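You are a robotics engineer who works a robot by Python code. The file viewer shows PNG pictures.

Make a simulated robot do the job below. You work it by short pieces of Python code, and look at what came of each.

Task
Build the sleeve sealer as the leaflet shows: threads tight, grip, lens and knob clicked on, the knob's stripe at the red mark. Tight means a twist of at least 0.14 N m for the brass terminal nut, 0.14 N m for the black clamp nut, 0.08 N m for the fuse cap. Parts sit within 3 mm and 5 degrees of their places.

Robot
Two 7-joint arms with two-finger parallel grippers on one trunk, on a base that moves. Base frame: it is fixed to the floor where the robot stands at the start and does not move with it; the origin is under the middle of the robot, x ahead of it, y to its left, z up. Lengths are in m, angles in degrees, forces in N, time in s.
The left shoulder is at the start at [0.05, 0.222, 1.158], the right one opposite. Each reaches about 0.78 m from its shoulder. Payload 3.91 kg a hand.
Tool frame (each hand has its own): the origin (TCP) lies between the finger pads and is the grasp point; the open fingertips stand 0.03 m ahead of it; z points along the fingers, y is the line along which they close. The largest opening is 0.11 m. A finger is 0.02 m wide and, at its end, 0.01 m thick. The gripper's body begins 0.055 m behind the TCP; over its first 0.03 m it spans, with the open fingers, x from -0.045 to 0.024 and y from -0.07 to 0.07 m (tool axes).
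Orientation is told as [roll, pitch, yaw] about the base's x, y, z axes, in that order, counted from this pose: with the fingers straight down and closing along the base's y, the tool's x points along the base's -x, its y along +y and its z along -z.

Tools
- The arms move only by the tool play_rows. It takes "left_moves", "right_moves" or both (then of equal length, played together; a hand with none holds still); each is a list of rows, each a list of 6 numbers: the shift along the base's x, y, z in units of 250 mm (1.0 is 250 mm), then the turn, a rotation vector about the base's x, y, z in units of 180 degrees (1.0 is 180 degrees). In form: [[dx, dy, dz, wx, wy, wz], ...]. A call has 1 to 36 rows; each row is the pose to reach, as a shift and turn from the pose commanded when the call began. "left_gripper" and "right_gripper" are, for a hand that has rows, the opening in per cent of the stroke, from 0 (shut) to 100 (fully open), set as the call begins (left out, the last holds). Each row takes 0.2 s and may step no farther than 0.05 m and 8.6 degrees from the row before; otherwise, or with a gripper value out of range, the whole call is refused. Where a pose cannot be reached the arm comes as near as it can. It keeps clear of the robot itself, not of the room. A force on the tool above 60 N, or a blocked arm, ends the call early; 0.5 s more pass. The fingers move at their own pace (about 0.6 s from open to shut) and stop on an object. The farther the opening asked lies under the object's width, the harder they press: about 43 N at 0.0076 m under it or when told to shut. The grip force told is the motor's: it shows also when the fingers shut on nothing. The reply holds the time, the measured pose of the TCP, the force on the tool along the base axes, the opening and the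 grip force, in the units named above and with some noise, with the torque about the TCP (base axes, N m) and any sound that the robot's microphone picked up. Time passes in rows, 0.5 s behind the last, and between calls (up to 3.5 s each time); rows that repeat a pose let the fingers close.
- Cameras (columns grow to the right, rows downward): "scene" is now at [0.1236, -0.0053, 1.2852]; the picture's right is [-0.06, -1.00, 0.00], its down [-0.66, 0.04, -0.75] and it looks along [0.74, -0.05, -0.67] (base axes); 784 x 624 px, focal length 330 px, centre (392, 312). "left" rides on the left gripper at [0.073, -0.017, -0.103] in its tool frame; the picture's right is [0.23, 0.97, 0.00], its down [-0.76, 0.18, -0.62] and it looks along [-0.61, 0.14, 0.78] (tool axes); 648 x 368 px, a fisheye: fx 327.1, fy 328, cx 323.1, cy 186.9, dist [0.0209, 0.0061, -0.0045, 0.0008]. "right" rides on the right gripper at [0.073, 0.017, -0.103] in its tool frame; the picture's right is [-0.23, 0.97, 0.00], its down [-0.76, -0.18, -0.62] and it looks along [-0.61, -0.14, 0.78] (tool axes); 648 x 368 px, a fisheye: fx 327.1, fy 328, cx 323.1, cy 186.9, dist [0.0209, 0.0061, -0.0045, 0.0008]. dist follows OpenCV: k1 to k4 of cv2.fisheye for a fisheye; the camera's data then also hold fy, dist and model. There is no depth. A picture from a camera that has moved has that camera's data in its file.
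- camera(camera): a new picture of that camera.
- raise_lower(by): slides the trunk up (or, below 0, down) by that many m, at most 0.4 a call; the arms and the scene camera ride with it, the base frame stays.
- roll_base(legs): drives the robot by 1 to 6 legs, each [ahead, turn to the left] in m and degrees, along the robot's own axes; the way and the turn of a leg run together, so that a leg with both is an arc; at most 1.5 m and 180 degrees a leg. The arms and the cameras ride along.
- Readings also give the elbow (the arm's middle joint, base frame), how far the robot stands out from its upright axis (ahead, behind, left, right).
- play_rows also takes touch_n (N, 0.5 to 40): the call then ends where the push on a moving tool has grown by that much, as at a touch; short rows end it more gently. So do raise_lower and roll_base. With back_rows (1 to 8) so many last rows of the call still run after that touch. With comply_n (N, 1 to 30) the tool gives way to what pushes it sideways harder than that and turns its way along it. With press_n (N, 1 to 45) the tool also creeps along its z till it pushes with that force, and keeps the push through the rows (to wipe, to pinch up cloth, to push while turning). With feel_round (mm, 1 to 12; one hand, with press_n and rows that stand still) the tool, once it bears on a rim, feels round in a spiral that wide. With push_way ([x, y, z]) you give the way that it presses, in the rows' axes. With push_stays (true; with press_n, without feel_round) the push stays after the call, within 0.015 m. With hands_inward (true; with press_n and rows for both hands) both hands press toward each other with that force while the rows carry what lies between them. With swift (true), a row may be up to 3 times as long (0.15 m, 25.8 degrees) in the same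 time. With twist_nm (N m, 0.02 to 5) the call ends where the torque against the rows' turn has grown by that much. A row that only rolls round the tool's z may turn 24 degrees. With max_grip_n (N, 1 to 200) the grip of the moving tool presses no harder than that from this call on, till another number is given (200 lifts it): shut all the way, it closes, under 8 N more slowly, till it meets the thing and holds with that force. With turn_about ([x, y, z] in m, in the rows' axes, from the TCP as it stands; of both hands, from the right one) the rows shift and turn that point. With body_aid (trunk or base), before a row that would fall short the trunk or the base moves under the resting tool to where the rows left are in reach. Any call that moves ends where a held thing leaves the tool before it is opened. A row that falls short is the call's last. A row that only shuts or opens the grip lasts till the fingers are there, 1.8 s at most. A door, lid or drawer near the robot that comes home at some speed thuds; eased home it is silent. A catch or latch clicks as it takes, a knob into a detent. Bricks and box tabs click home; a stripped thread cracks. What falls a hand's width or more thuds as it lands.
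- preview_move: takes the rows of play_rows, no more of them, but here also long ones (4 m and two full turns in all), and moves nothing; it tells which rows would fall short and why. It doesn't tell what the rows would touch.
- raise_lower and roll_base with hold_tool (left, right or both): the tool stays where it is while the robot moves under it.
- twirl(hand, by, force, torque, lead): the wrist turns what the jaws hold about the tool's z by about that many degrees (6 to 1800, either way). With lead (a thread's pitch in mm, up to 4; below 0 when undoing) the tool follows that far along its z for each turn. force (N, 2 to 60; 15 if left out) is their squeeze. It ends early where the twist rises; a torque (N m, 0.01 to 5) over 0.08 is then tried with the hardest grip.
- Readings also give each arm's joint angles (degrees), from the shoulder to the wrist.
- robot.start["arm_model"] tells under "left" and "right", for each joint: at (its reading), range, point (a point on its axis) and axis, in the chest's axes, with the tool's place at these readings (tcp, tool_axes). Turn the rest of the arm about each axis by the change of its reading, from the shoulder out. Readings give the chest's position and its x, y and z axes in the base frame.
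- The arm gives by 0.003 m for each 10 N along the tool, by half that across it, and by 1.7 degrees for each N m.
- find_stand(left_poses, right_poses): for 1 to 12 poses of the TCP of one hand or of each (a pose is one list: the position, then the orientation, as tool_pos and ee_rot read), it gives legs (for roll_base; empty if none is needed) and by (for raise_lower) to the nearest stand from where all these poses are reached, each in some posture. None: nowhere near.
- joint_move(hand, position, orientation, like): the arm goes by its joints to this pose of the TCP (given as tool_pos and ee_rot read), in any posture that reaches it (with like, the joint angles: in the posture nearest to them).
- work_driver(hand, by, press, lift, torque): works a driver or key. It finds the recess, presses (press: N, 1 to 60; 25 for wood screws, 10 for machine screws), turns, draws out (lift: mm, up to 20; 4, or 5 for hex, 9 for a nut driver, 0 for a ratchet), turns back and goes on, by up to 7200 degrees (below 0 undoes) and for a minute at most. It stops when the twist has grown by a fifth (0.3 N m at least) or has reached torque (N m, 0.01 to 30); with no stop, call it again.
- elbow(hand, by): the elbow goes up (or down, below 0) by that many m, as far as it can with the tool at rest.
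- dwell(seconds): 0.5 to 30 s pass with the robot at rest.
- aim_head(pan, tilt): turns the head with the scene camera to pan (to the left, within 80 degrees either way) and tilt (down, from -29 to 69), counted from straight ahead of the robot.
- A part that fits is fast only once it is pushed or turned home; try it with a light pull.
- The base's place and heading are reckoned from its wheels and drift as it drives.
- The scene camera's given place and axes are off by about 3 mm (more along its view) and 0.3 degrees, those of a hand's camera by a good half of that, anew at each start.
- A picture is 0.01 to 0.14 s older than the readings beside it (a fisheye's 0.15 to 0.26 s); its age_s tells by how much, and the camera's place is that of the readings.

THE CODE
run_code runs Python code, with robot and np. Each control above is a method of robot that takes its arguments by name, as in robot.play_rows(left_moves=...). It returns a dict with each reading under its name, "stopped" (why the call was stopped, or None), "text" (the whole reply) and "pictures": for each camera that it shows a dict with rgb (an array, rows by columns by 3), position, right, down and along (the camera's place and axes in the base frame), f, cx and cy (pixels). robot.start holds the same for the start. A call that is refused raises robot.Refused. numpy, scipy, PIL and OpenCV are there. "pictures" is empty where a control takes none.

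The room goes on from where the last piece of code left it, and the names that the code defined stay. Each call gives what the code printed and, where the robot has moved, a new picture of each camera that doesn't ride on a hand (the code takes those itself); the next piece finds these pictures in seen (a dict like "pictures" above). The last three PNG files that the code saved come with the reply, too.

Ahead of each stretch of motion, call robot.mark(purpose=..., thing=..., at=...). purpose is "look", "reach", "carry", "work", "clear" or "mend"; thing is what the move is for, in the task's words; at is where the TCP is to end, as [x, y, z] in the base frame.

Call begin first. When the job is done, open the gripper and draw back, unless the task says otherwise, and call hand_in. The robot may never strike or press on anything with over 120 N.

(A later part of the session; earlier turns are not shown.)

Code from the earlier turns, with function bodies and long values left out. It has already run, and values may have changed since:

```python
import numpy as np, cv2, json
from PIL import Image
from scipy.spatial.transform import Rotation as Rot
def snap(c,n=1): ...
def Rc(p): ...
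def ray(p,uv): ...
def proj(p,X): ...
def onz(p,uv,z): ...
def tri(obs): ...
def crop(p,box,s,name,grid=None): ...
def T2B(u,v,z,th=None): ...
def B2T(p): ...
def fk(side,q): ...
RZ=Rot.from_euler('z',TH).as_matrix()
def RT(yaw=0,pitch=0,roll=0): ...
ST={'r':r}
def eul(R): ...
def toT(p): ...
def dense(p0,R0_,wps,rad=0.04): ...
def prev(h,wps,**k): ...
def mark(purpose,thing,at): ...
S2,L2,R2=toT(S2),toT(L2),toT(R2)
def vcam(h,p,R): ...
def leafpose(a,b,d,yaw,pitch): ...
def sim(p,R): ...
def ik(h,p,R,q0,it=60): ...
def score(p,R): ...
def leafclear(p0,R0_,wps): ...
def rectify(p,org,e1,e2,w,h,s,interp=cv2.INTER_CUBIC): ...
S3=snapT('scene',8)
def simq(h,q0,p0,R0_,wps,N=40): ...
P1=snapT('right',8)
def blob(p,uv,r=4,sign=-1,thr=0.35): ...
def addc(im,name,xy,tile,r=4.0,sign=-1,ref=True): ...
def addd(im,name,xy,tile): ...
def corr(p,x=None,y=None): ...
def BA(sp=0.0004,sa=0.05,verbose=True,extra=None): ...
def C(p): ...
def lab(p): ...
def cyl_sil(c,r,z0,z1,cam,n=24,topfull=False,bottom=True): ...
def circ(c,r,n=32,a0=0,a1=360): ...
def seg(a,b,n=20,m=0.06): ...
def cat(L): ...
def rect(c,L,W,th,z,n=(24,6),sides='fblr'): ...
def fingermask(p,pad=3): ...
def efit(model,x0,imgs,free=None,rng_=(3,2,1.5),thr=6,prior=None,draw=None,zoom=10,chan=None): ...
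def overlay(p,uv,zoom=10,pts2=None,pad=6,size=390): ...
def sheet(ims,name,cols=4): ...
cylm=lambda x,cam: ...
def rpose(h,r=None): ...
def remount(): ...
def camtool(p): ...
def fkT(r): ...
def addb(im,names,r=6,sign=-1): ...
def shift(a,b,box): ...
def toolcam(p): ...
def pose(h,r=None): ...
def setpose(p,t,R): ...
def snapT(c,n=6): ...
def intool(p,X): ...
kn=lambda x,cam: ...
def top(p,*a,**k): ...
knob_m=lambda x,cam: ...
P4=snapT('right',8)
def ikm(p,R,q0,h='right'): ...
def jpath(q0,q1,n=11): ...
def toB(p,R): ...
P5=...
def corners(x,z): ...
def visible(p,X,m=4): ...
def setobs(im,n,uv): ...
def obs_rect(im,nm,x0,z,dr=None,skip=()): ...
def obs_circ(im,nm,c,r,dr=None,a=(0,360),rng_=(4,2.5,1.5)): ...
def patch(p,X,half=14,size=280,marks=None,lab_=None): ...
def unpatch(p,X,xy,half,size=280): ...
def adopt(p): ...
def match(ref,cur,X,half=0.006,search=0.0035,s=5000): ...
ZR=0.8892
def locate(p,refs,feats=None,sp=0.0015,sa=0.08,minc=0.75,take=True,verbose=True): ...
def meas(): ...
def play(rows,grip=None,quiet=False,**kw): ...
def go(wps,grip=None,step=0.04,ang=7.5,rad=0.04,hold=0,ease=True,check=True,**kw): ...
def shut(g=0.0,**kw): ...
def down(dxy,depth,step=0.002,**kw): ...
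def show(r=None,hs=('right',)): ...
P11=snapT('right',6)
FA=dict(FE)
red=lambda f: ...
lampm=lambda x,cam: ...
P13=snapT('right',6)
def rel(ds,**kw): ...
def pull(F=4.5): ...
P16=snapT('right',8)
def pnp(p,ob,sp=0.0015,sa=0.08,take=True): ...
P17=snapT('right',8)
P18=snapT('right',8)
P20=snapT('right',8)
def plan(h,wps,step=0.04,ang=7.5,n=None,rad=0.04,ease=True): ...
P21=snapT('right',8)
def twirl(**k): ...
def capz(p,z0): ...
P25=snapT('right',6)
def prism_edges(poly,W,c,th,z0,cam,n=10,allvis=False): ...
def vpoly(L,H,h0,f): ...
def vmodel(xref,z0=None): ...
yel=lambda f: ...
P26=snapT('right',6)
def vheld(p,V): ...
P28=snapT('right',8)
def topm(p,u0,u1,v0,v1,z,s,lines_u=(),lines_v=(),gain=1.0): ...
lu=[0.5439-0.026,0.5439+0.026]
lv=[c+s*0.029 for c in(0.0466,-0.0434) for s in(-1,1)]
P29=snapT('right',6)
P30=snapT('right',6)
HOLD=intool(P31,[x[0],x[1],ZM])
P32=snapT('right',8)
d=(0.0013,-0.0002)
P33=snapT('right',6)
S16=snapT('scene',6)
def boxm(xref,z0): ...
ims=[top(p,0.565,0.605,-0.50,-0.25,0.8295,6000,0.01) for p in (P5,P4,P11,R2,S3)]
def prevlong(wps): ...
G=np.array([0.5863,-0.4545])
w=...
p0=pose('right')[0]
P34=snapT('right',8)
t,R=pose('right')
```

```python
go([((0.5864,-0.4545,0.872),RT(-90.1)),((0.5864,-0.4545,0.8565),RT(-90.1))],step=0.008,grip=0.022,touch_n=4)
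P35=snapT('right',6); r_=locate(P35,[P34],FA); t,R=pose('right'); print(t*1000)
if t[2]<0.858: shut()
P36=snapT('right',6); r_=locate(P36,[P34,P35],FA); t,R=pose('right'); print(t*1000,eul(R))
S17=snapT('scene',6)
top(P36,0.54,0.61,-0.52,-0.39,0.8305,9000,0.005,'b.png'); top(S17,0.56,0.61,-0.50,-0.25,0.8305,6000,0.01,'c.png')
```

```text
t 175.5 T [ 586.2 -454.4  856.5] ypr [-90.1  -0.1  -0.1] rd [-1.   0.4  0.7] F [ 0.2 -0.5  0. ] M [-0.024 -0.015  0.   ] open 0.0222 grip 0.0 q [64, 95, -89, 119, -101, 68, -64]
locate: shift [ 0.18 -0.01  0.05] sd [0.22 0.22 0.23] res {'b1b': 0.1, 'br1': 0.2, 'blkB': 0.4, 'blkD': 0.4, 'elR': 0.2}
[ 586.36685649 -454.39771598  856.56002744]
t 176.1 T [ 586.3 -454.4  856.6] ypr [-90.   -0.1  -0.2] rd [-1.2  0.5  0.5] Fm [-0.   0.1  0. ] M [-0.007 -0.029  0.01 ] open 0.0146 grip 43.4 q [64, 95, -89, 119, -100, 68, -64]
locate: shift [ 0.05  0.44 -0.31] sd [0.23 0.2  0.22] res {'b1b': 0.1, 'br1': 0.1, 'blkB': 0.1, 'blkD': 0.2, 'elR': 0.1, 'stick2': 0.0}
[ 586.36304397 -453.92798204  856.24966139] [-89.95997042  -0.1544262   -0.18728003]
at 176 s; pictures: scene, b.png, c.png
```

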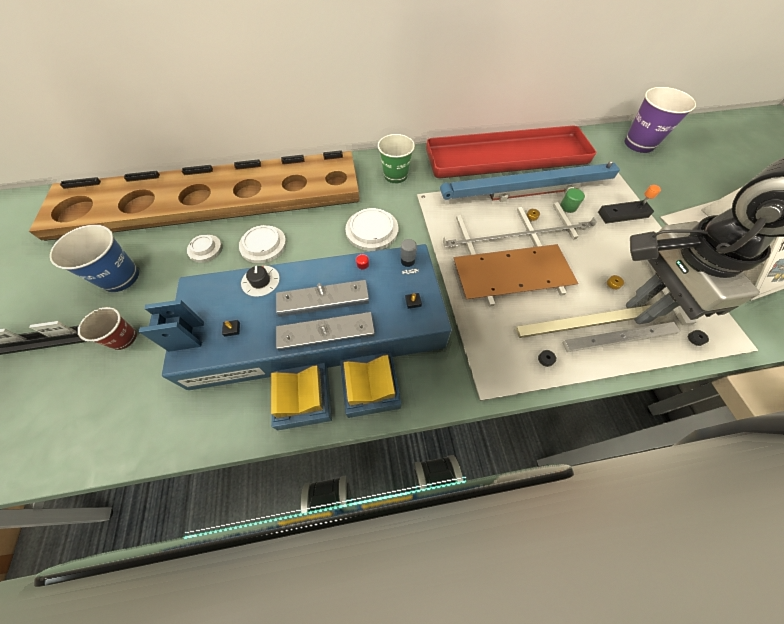

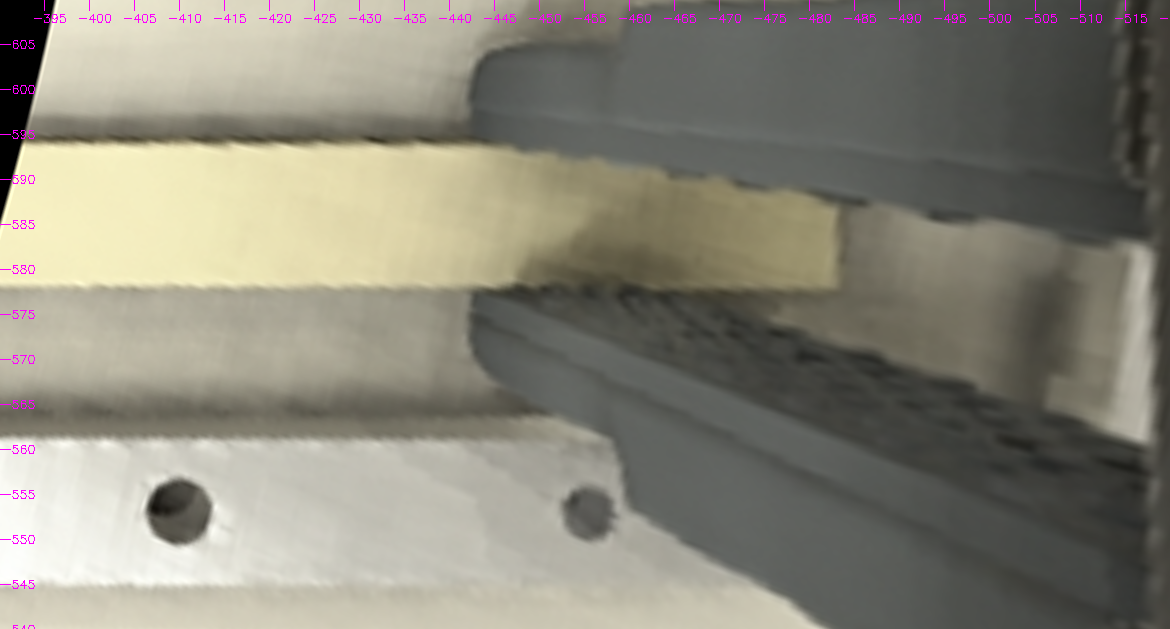

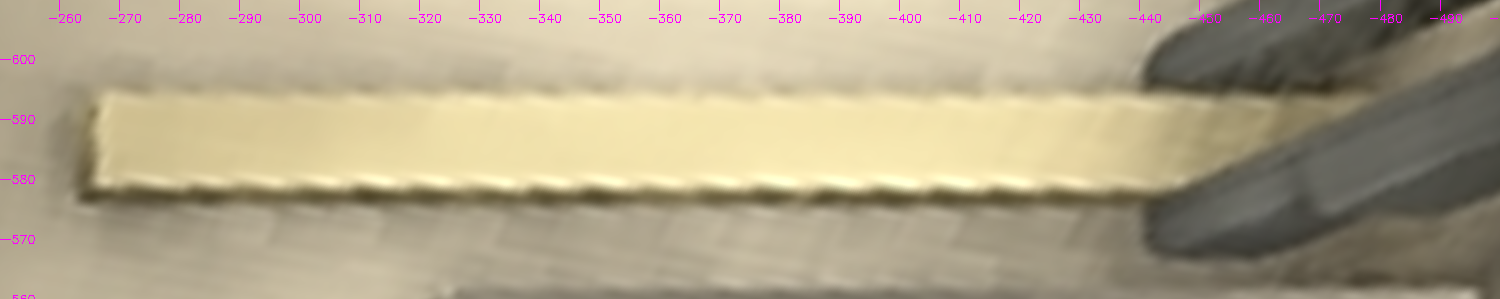

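```python
HOLD=np.array([0.0787,-0.00026,0.0317]); SC=np.array([0.6322,0.0016])
Rk=RT(-90.05); aim=np.r_[SC,0.897]-Rk@HOLD
mark('carry','cream strip',aim-[0,0,0.0165])
go([((t[0],t[1],0.962),None),((aim[0],aim[1],0.962),Rk),(aim,Rk)],rad=0.03)
P37=snapT('right',8); r_=locate(P37,[P25,P4,P13,P18,P5,R2],FA); t,R=pose('right'); bb=t+R@HOLD; print('strip centre bottom',bb*1000,eul(R))
S18=snapT('scene',8)
crop(P37,(0,0,648,260),2.5,'a.png',20)
zt=bb[2]+0.006
ims=[topm(P37,0.60,0.665,-0.14,-0.01,ZR,11000,[SC[0]-0.009,SC[0]+0.009],[]),topm(P37,0.615,0.65,-0.14,-0.01,zt,11000,[bb[0]-0.008,bb[0]+0.008],[bb[1]-0.108])]
Image.fromarray(np.vstack(ims)).save('b.png')
ims=[topm(S18,0.60,0.665,-0.14,0.14,ZR,5500,[SC[0]-0.009,SC[0]+0.009],[]),topm(S18,0.60,0.665,-0.14,0.14,zt,5500,[bb[0]-0.008,bb[0]+0.008],[bb[1]+0.108])]
Image.fromarray(np.vstack(ims)).save('c.png')
```

```text
t 179.4 T [631.4 -76.6 928.8] ypr [-90.1   0.2   0.2] rd [-0.9 -0.1  0.5] F [-0.6  0.6 -0.4] M [-0.031 -0.003 -0.01 ] open 0.0146 grip 42.6 q [80, 25, -88, 117, -99, 93, 2]
locate: shift [0.09 0.75 0.98] sd [0.28 0.31 0.4 ] res {'fusetxt': 0.4, 'rBbr': 0.1, 'rFfr': 0.5}
strip centre bottom [631.47848416   2.74633984 897.80912876] [-90.06121106   0.18483762   0.14737516]
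at 179 s; pictures: scene, a.png, b.png, c.png
```

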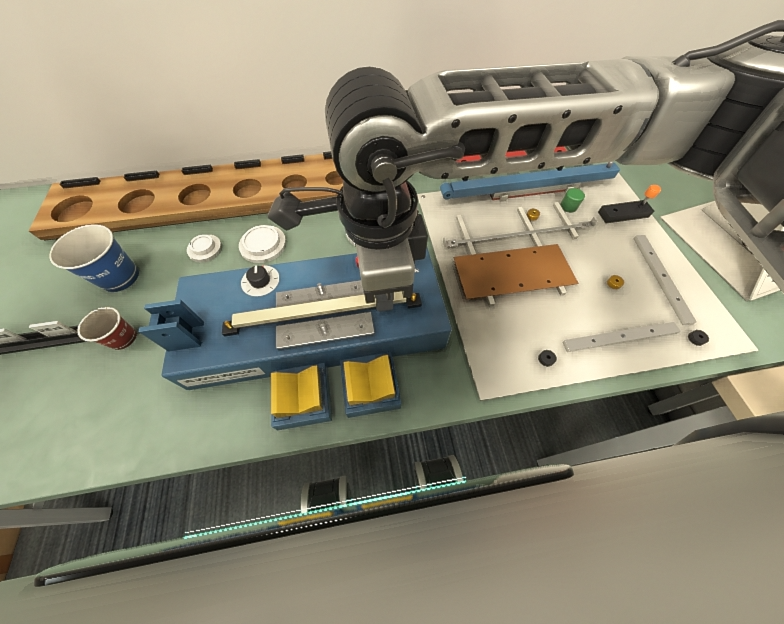

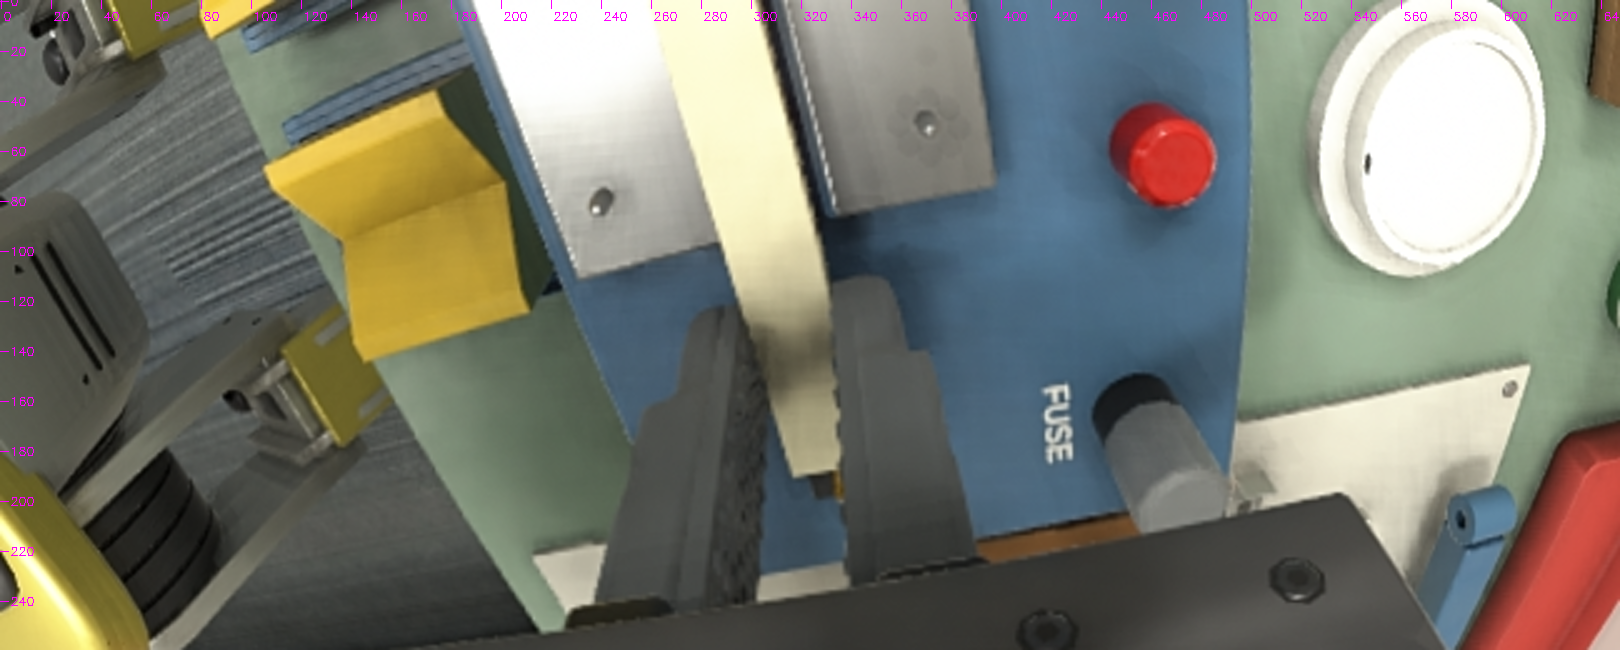

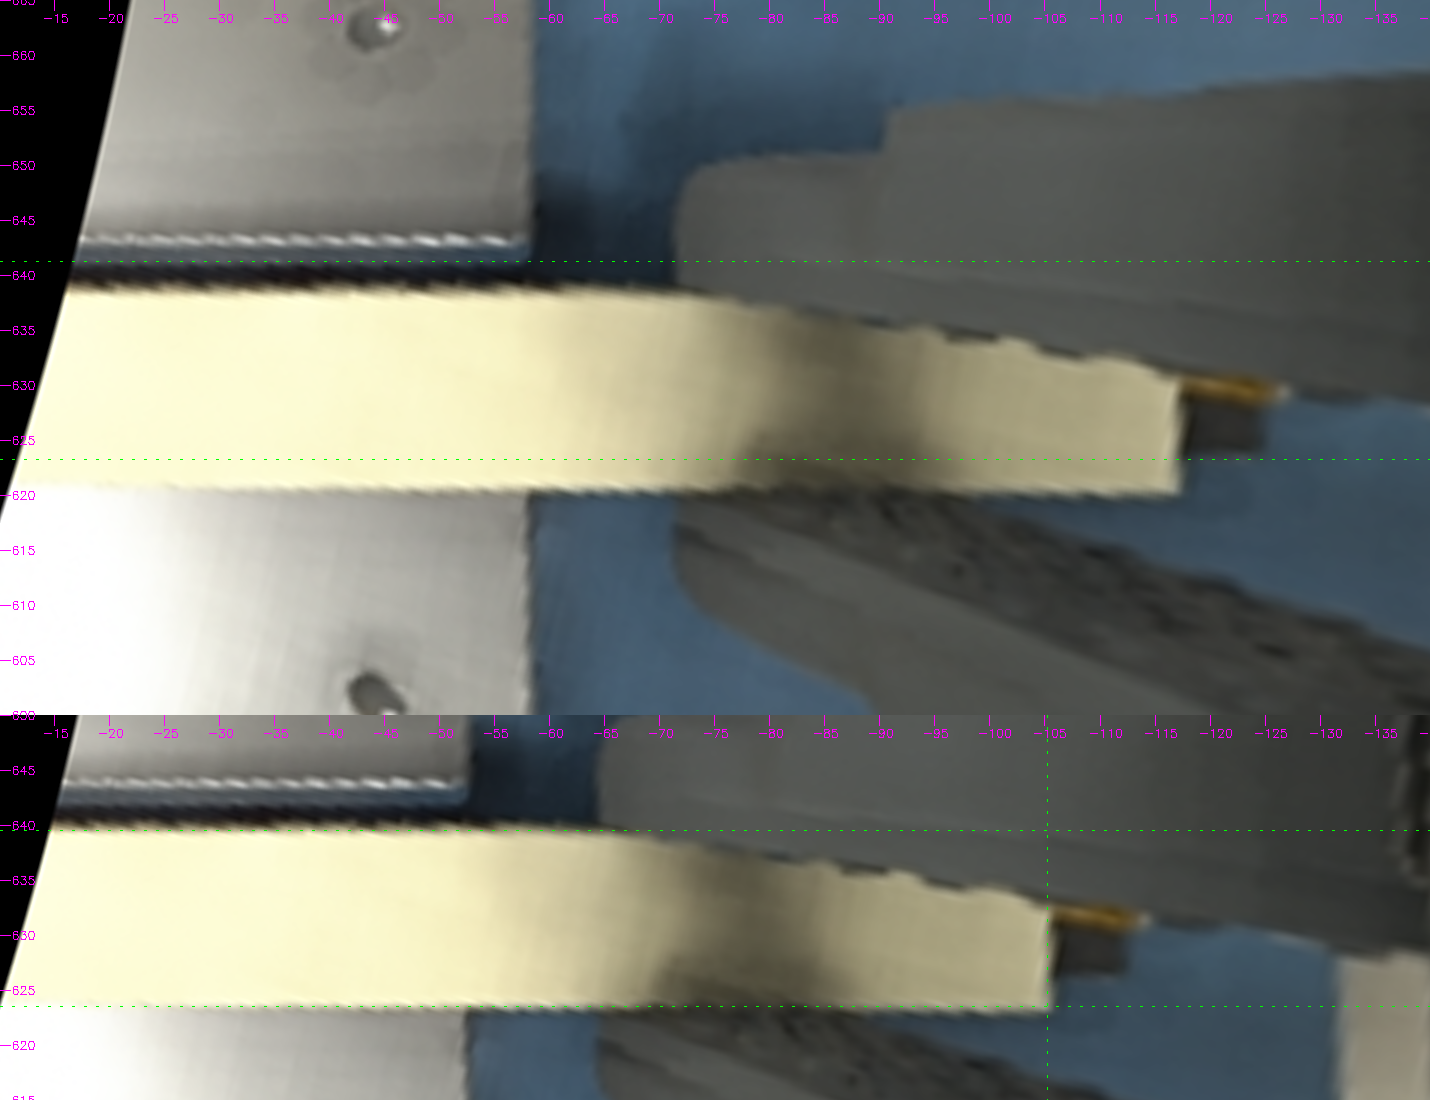

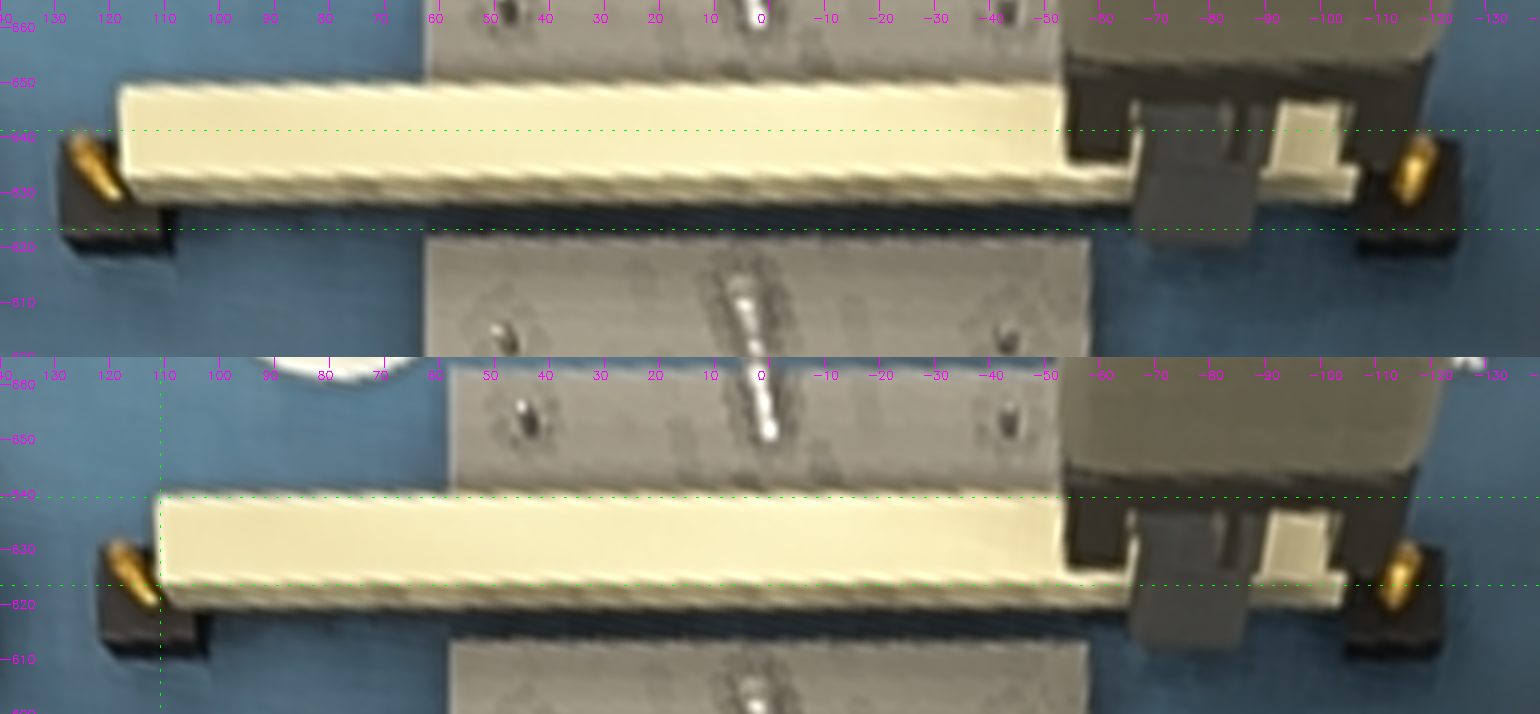

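```python
d=(0.0008,-0.0013)
r=rel([(d[0],d[1],-0.003),(d[0],d[1],-0.006)]+[(d[0],d[1],-z) for z in np.arange(0.008,0.0221,0.002)],touch_n=3)
P38=snapT('right',6); r_=locate(P38,[P37],FA); t,R=pose('right'); bb=t+R@HOLD; print('strip centre bottom',bb*1000)
S19=snapT('scene',8)
ims=[topm(P38,0.60,0.665,-0.14,0.14,0.8865,5500,[],[]),topm(S19,0.60,0.665,-0.14,0.14,0.8865,5500,[SC[0]-0.008,SC[0]+0.008],[SC[1]+0.108,SC[1]-0.108])]
Image.fromarray(np.vstack(ims)).save('c.png')
```

```text
t 181.9 T [632.  -78.4 913.3] ypr [-90.1  -0.3   0.3] rd [-0.2 -0.3  0.6] F [-0.5 -0.8  0.1] M [-0.01   0.002  0.01 ] open 0.0146 grip 43.2 q [78, 26, -89, 117, -102, 91, 1]
STOPPED: stopped in row 10 (right hand): the force on the tool changed by as much as was asked; the commanded pose now lies on the row's line, as far along as the tool got
  > stopped in row 10 (right hand): the force on the tool changed by as much as was asked; the commanded pose now lies on the row's line, as far along as the tool got
locate: shift [ 0.41  1.07 -0.94] sd [0.26 0.24 0.3 ] res {'fusetxt': 0.3, 'lamp': 0.4, 'rBbr': 0.4, 'rFfr': 0.2}
strip centre bottom [632.11651073   1.52612518 881.09880415]
at 182 s; pictures: scene, c.png
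```

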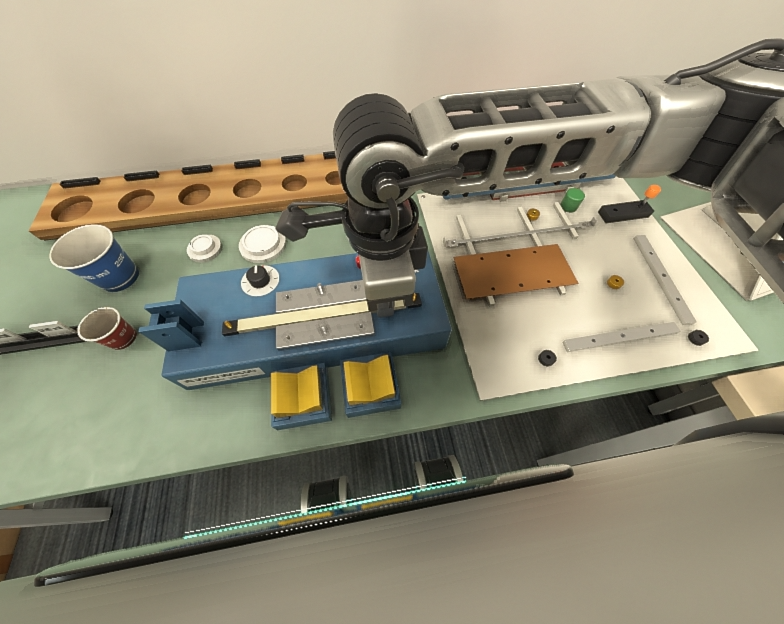

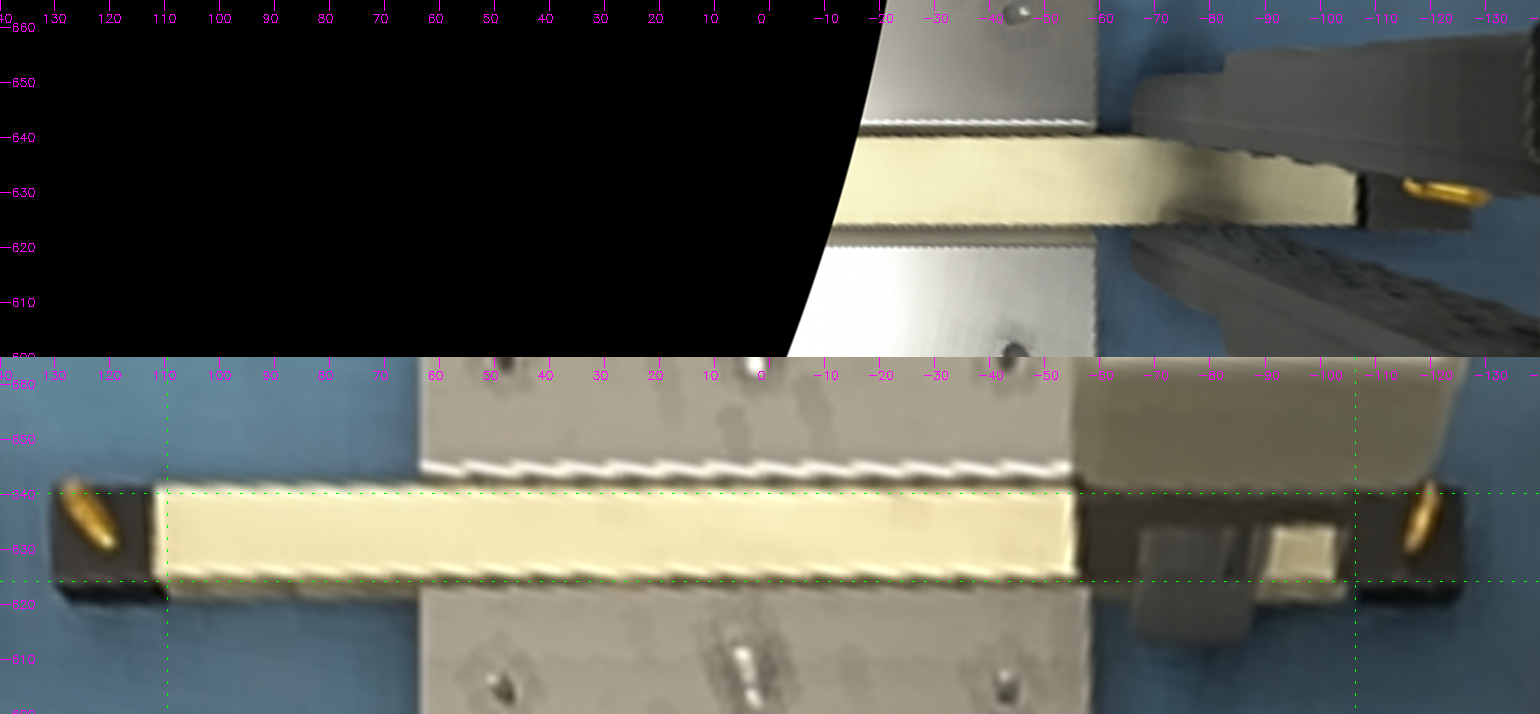

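```python
EL=(0.763,-0.212,0.835); ER=(0.763,-0.455,0.835)
ims=[patch(P20,EL,half=30,size=520,lab_='P20 L'),patch(P25,EL,half=22,size=520,lab_='P25 L'),patch(P26,EL,half=26,size=520,lab_='P26 L'),patch(P16,ER,half=26,size=520,lab_='P16 R'),patch(P34,ER,half=26,size=520,lab_='P34 R'),patch(P26,ER,half=24,size=520,lab_='P26 R'),patch(P17,ER,half=30,size=520,lab_='P17 R'),patch(P36,ER,half=26,size=520,lab_='P36 R'),patch(P20,ER,half=22,size=520,lab_='P20 R')]
sheet(ims,'a.png',3)
ims=[top(p,0.748,0.780,-0.485,-0.185,0.8315,5200,0.01) for p in (P16,P17,P20,P21,P26,P30,S3,R2)]
Image.fromarray(np.vstack(ims)).save('b.png')
```

```text
at 182 s; pictures: a.png, b.png
```

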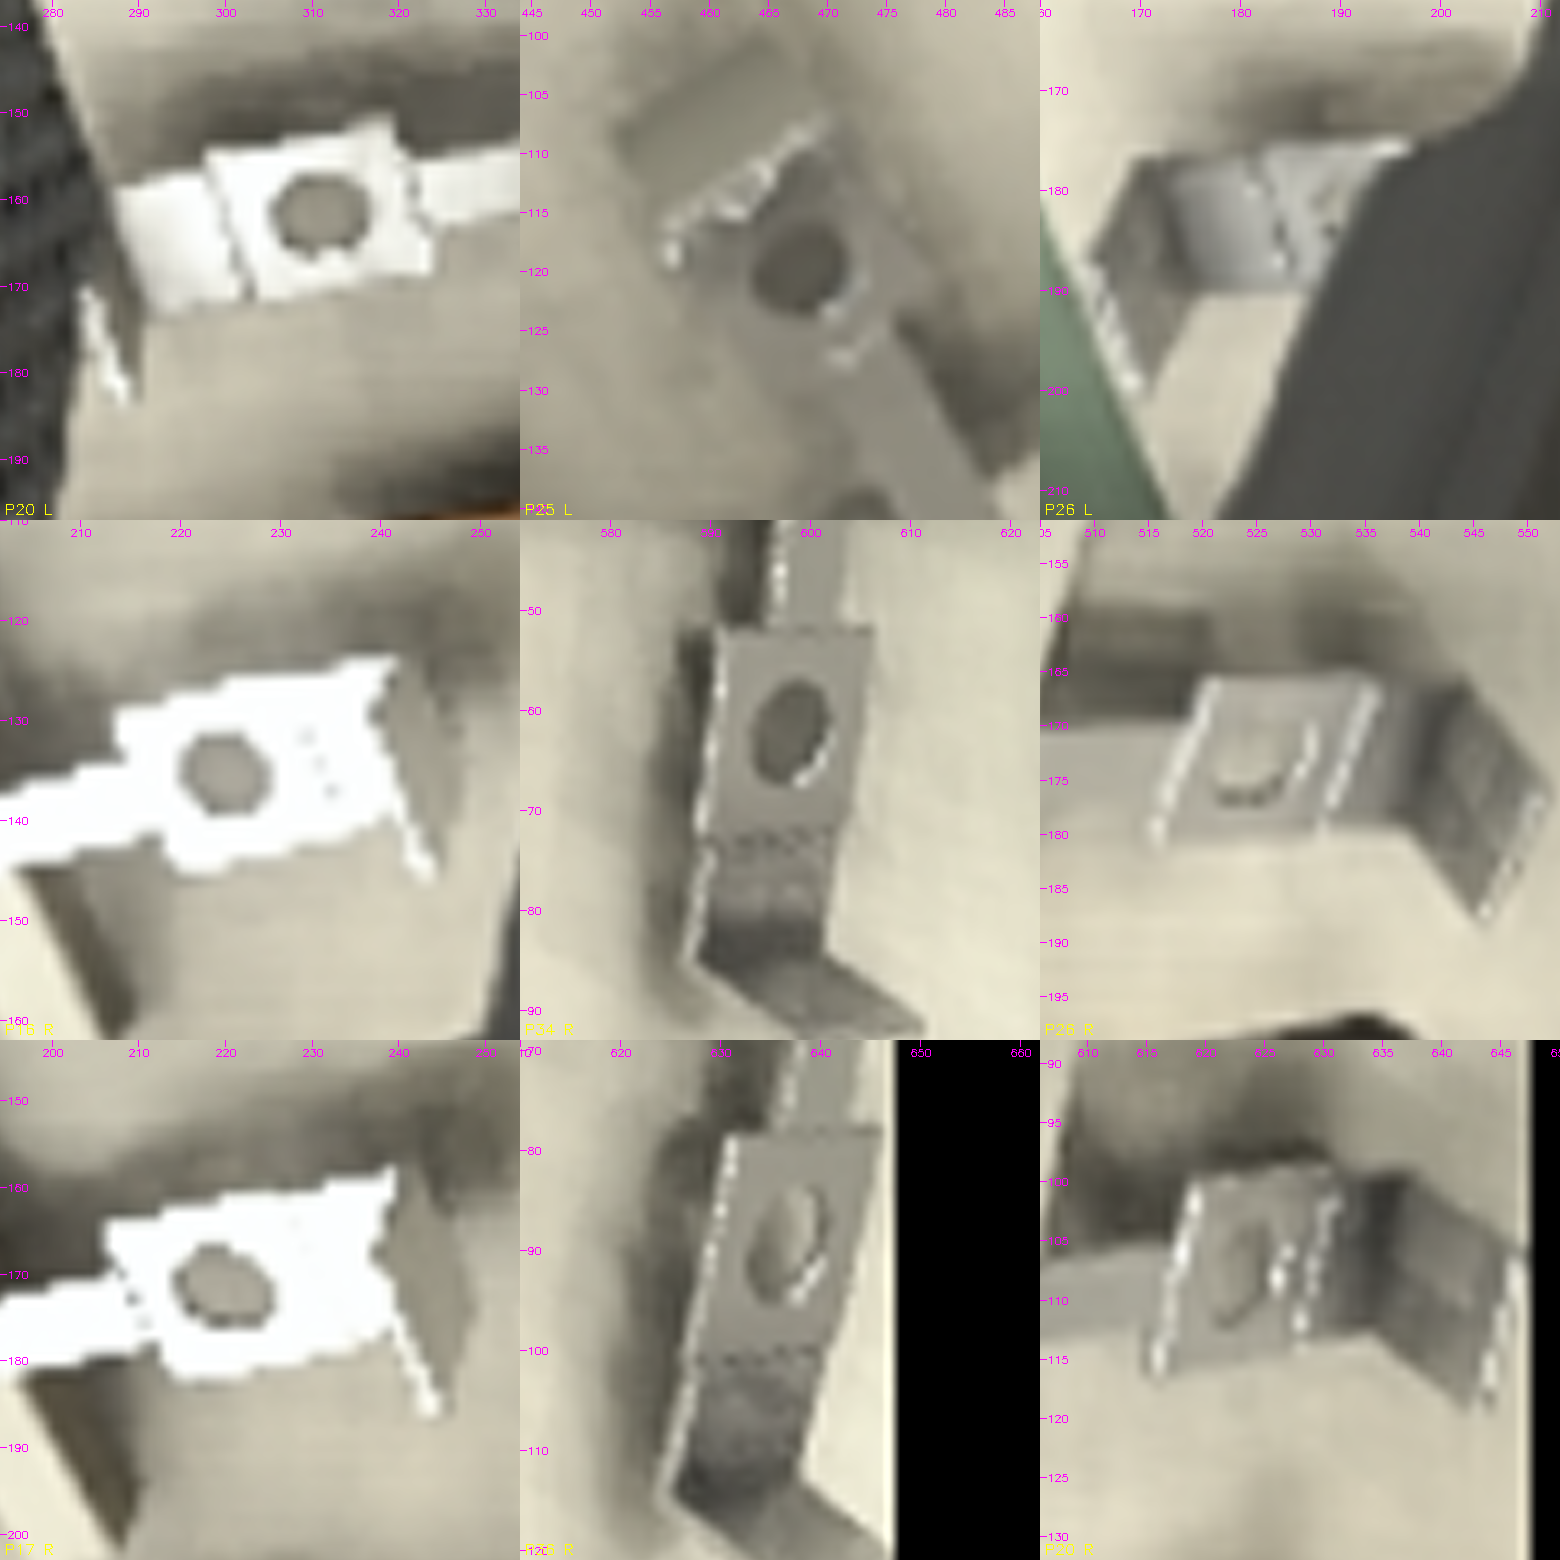

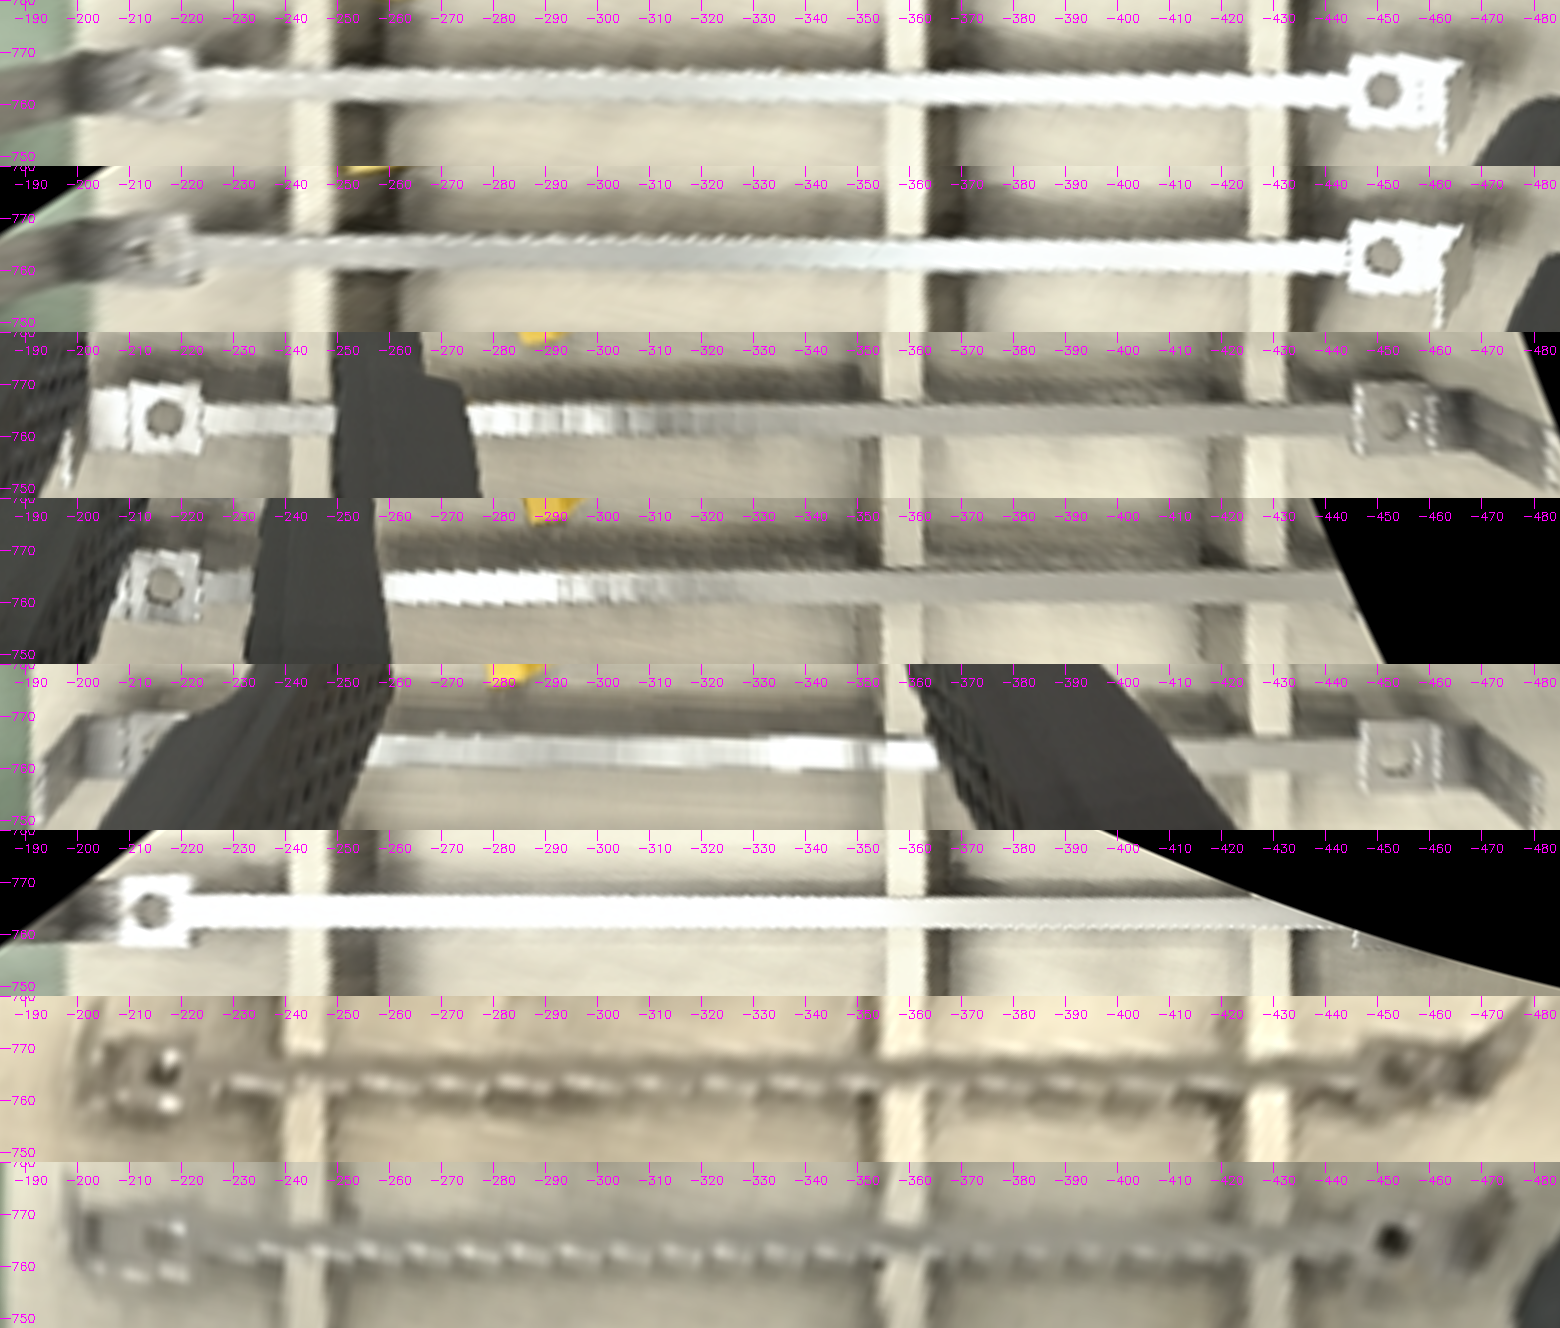

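```python
HL,e1=tri([(C(P20),(310.9,161.9)),(C(P25),(467.6,119.8)),(C(P30),(9.3,129.7))]); HR,e2=tri([(C(P16),(224.6,135.3)),(C(P17),(219.9,171.4)),(C(P34),(598.1,62.2)),(C(P26),(524.6,172.5))]); print(HL*1000,e1,HR*1000,e2)
mark('clear','cream strip',(0.632,-0.078,0.955))
shut(0.026)
p0=pose('right')[0]; G=np.array([0.7636,-0.334])
mark('reach','heating element',(G[0],G[1],0.8595))
go([((p0[0],p0[1],0.968),None),((G[0],G[1],0.96),RT(-90)),((G[0],G[1],0.888),RT(-90))],rad=0.03)
P39=snapT('right',8); r_=locate(P39,[P20,P26,P30,P25,P16,P18],FA); t,R=pose('right'); print(t*1000,eul(R))
S20=snapT('scene',8); L4=snapT('left',8)
crop(P39,(0,0,648,260),2.5,'a.png',20)
Image.fromarray(np.vstack([topm(P39,0.745,0.782,-0.40,-0.27,0.8326,11000),topm(S20,0.60,0.665,-0.13,0.13,0.8865,5500,[SC[0]-0.008,SC[0]+0.008],[SC[1]+0.108,SC[1]-0.108])[:,:1430]])).save('b.png')
```

```text
[ 764.12410436 -216.14555519  832.35689992] [array([-1.1, -0.3]), array([0.4, 0.7]), array([0.5, 0.1])] [ 764.00120968 -452.07676409  833.62732834] [array([-0.3, -0.4]), array([-0.6, -0. ]), array([-0.9, -0.4]), array([0.9, 0.4])]
t 182.4 T [632.4 -77.4 912.5] ypr [-90.   -0.    0.2] rd [-0.7 -1.1  1.3] Fm [ 0.  -0.2  0.3] M [ 0.017 -0.014  0.04 ] open 0.0259 grip 0.1 q [78, 25, -89, 117, -102, 91, 1]
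t 185.3 T [ 762.9 -334.3  888.1] ypr [-90.    0.1   0.1] rd [-0.4 -0.6 -0. ] F [-0.2 -0.4  0. ] M [ 0.02  -0.004  0.   ] open 0.0259 grip 0.1 q [77, 56, -86, 93, -98, 83, -52]
locate: shift [ 1.93 -0.31 -0.17] sd [0.31 0.29 0.41] res {'sh2': 0.2, 'sh4': 0.3, 'sh5': 0.1, 'sh6': 0.1, 'b1a': 0.1, 'b1b': 0.3, 'shfr': 0.6, 'stick': 2.7}
[ 764.82051333 -334.66152608  888.00810108] [-90.00069166   0.15170907   0.0560513 ]
at 185 s; pictures: scene, a.png, b.png
```

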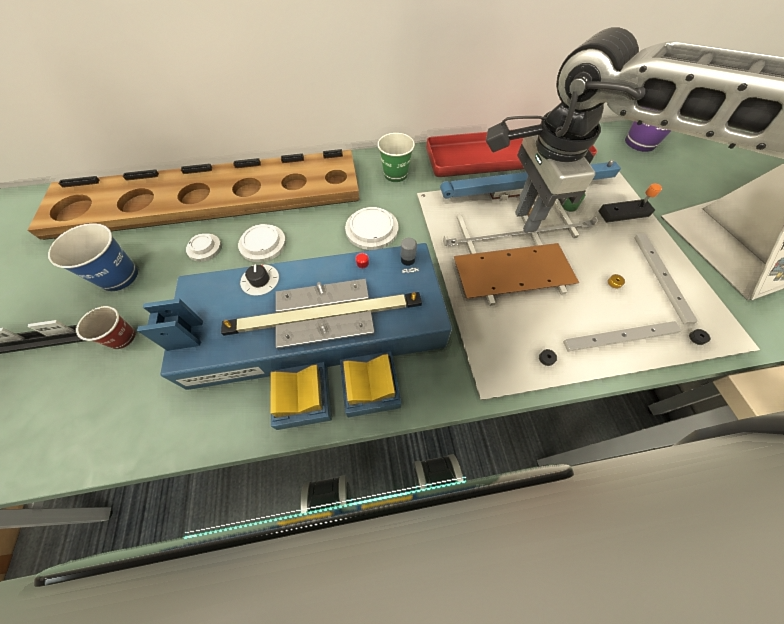

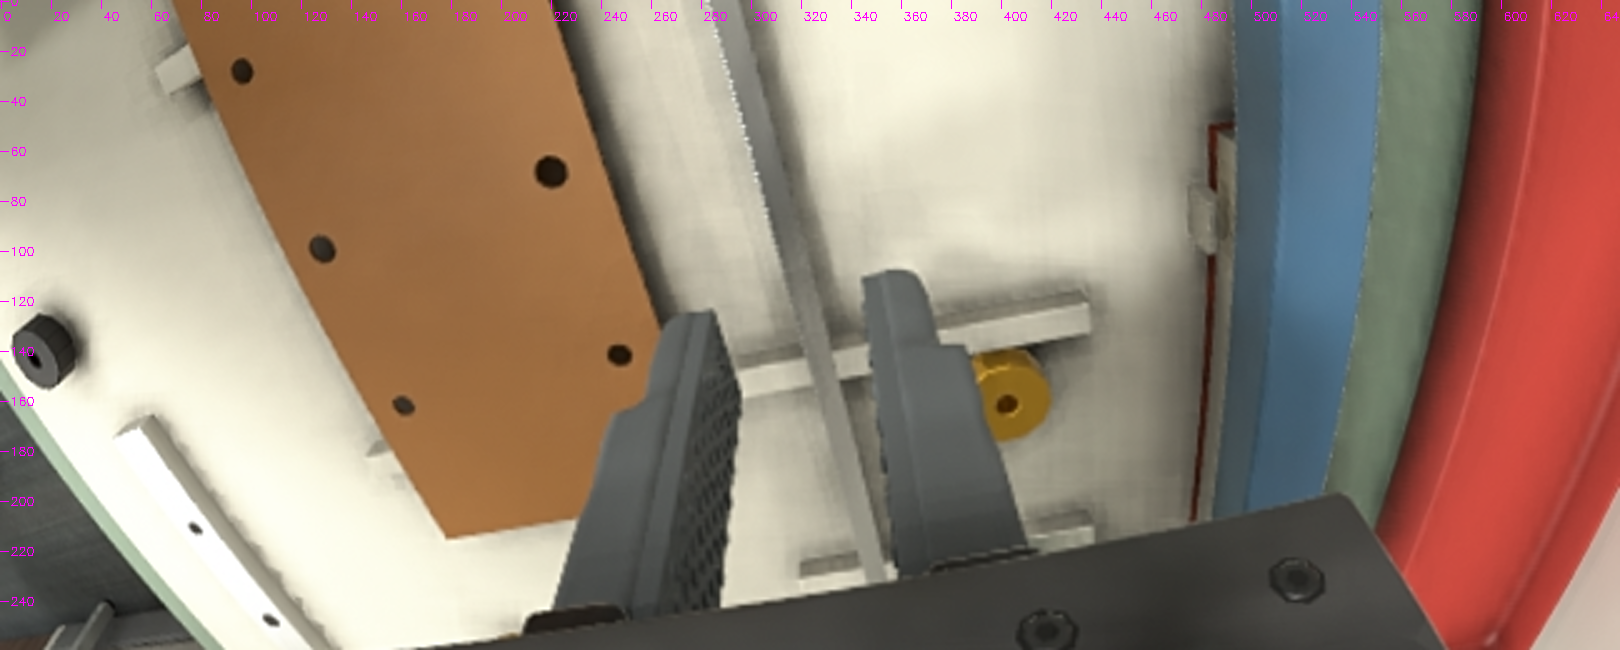

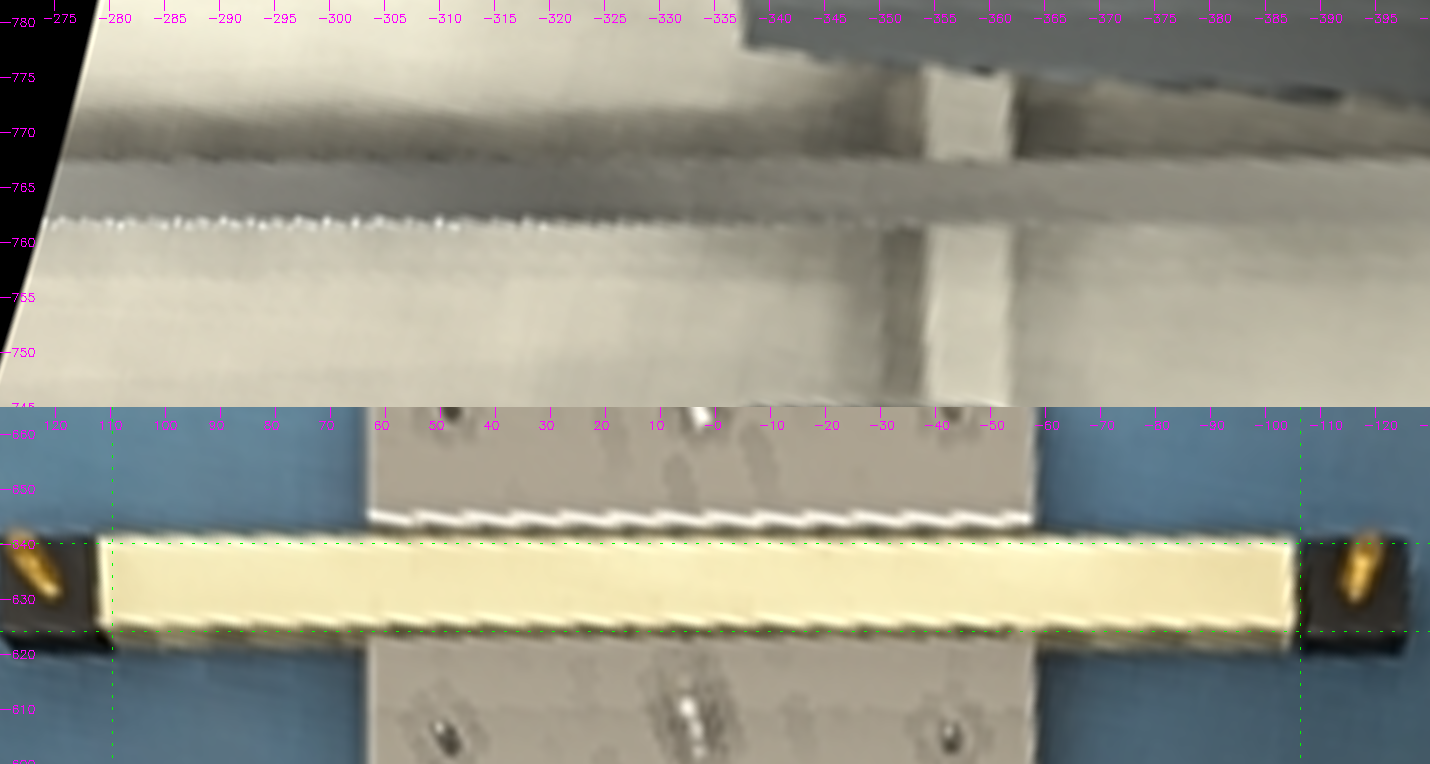

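```python
go([((0.76485,-0.3341,0.870),RT(-90)),((0.76485,-0.3341,0.8597),RT(-90))],step=0.008,grip=0.016,touch_n=4)
P40=snapT('right',6); r_=locate(P40,[P39],FA); t,R=pose('right'); print(t*1000)
if 0.858<t[2]<0.8606: shut()
P41=snapT('right',8); r_=locate(P41,[P39,P40],FA); t,R=pose('right'); print(t*1000,eul(R))
S21=snapT('scene',8)
Image.fromarray(np.vstack([topm(P41,0.745,0.782,-0.40,-0.27,0.8326,11000),topm(S21,0.745,0.785,-0.48,-0.194,0.8326,5000)[:,:1430],topm(S20,0.745,0.785,-0.48,-0.194,0.8326,5000)[:,:1430]])).save('b.png')
```

```text
t 187.0 T [ 764.7 -333.8  859.6] ypr [-90.    0.1   0.1] rd [-1.   2.2 -1.2] F [ 0.6  0.3 -0.5] M [0.002 0.01  0.01 ] open 0.0158 grip 0.0 q [74, 55, -87, 91, -100, 80, -53]
locate: shift [ 1.16  0.84 -0.3 ] sd [0.24 0.22 0.19] res {'sh2': 0.0, 'sh4': 0.0, 'sh5': 0.0, 'sh6': 0.1, 'b1a': 0.1, 'stick': 0.0}
[ 765.93157767 -332.90958764  859.24838234]
t 187.6 T [ 765.7 -332.9  859.2] ypr [-90.    0.2   0.1] rd [-2.2  0.9 -1. ] Fm [-0.   0.1  0.1] M [ 0.01  -0.002  0.   ] open 0.0047 grip 42.7 q [74, 55, -87, 91, -100, 80, -53]
locate: shift [ 0.14 -0.21 -0.54] sd [0.24 0.22 0.19] res {'sh2': 0.1, 'sh4': 0.0, 'sh5': 0.0, 'sh6': 0.1, 'b1a': 0.1, 'stick': 0.1}
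[ 765.91692422 -333.07137949  858.64029719] [-90.0003187    0.19630523   0.09953501]
Traceback (most recent call last):
  File "code78", line 7, in <module>
    Image.fromarray(np.vstack([topm(P41,0.745,0.782,-0.40,-0.27,0.8326,11000),topm(S21,0.745,0.785,-0.48,-0.194,0.8326,5000)[:,:1430],topm(S20,0.745,0.785,-0.48,-0.194,0.8326,5000)[:,:1430]])).save('b.png')
                    ~~~~~~~~~^^^^^^^^^^^^^^^^^^^^^^^^^^^^^^^^^^^^^^^^^^^^^^^^^^^^^^^^^^^^^^^^^^^^^^^^^^^^^^^^^^^^^^^^^^^^^^^^^^^^^^^^^^^^^^^^^^^^^^^^^^^^^^^^^^^^^^^^^^^^^^^^^^^^^^^^^^^^^^^^^^
ValueError: all the input array dimensions except for the concatenation axis must match exactly, but along dimension 1, the array at index 0 has size 1430 and the array at index 1 has size 1429
at 188 s; pictures: scene
```

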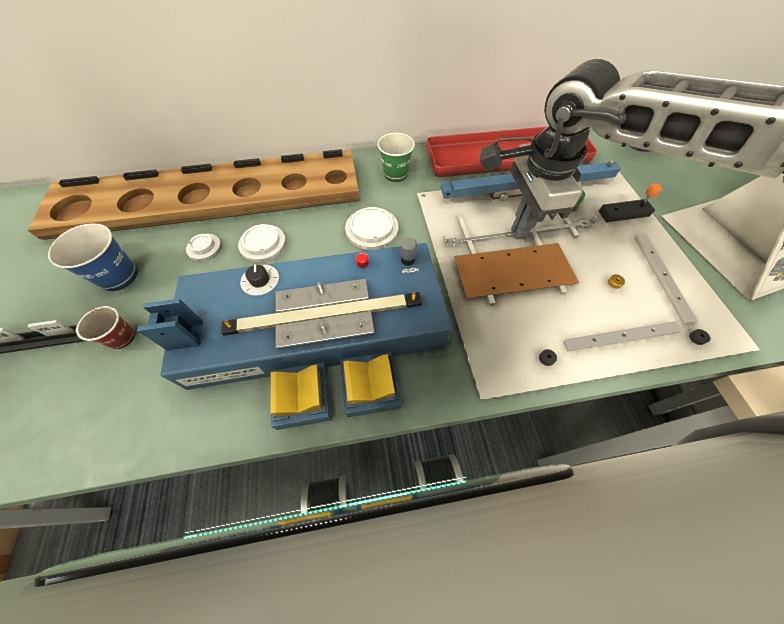

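```python
def vs(ims,name):
    w=max(i.shape[1] for i in ims); Image.fromarray(np.vstack([np.pad(i,((0,3),(0,w-i.shape[1]),(0,0))) for i in ims])).save(name)
vs([topm(P41,0.745,0.782,-0.40,-0.27,0.8326,11000),topm(S21,0.745,0.785,-0.48,-0.194,0.8326,5000),topm(S20,0.745,0.785,-0.48,-0.194,0.8326,5000)],'b.png')
crop(P41,(0,0,648,260),2.5,'a.png',20)
```

```text
at 188 s; pictures: b.png, a.png
```

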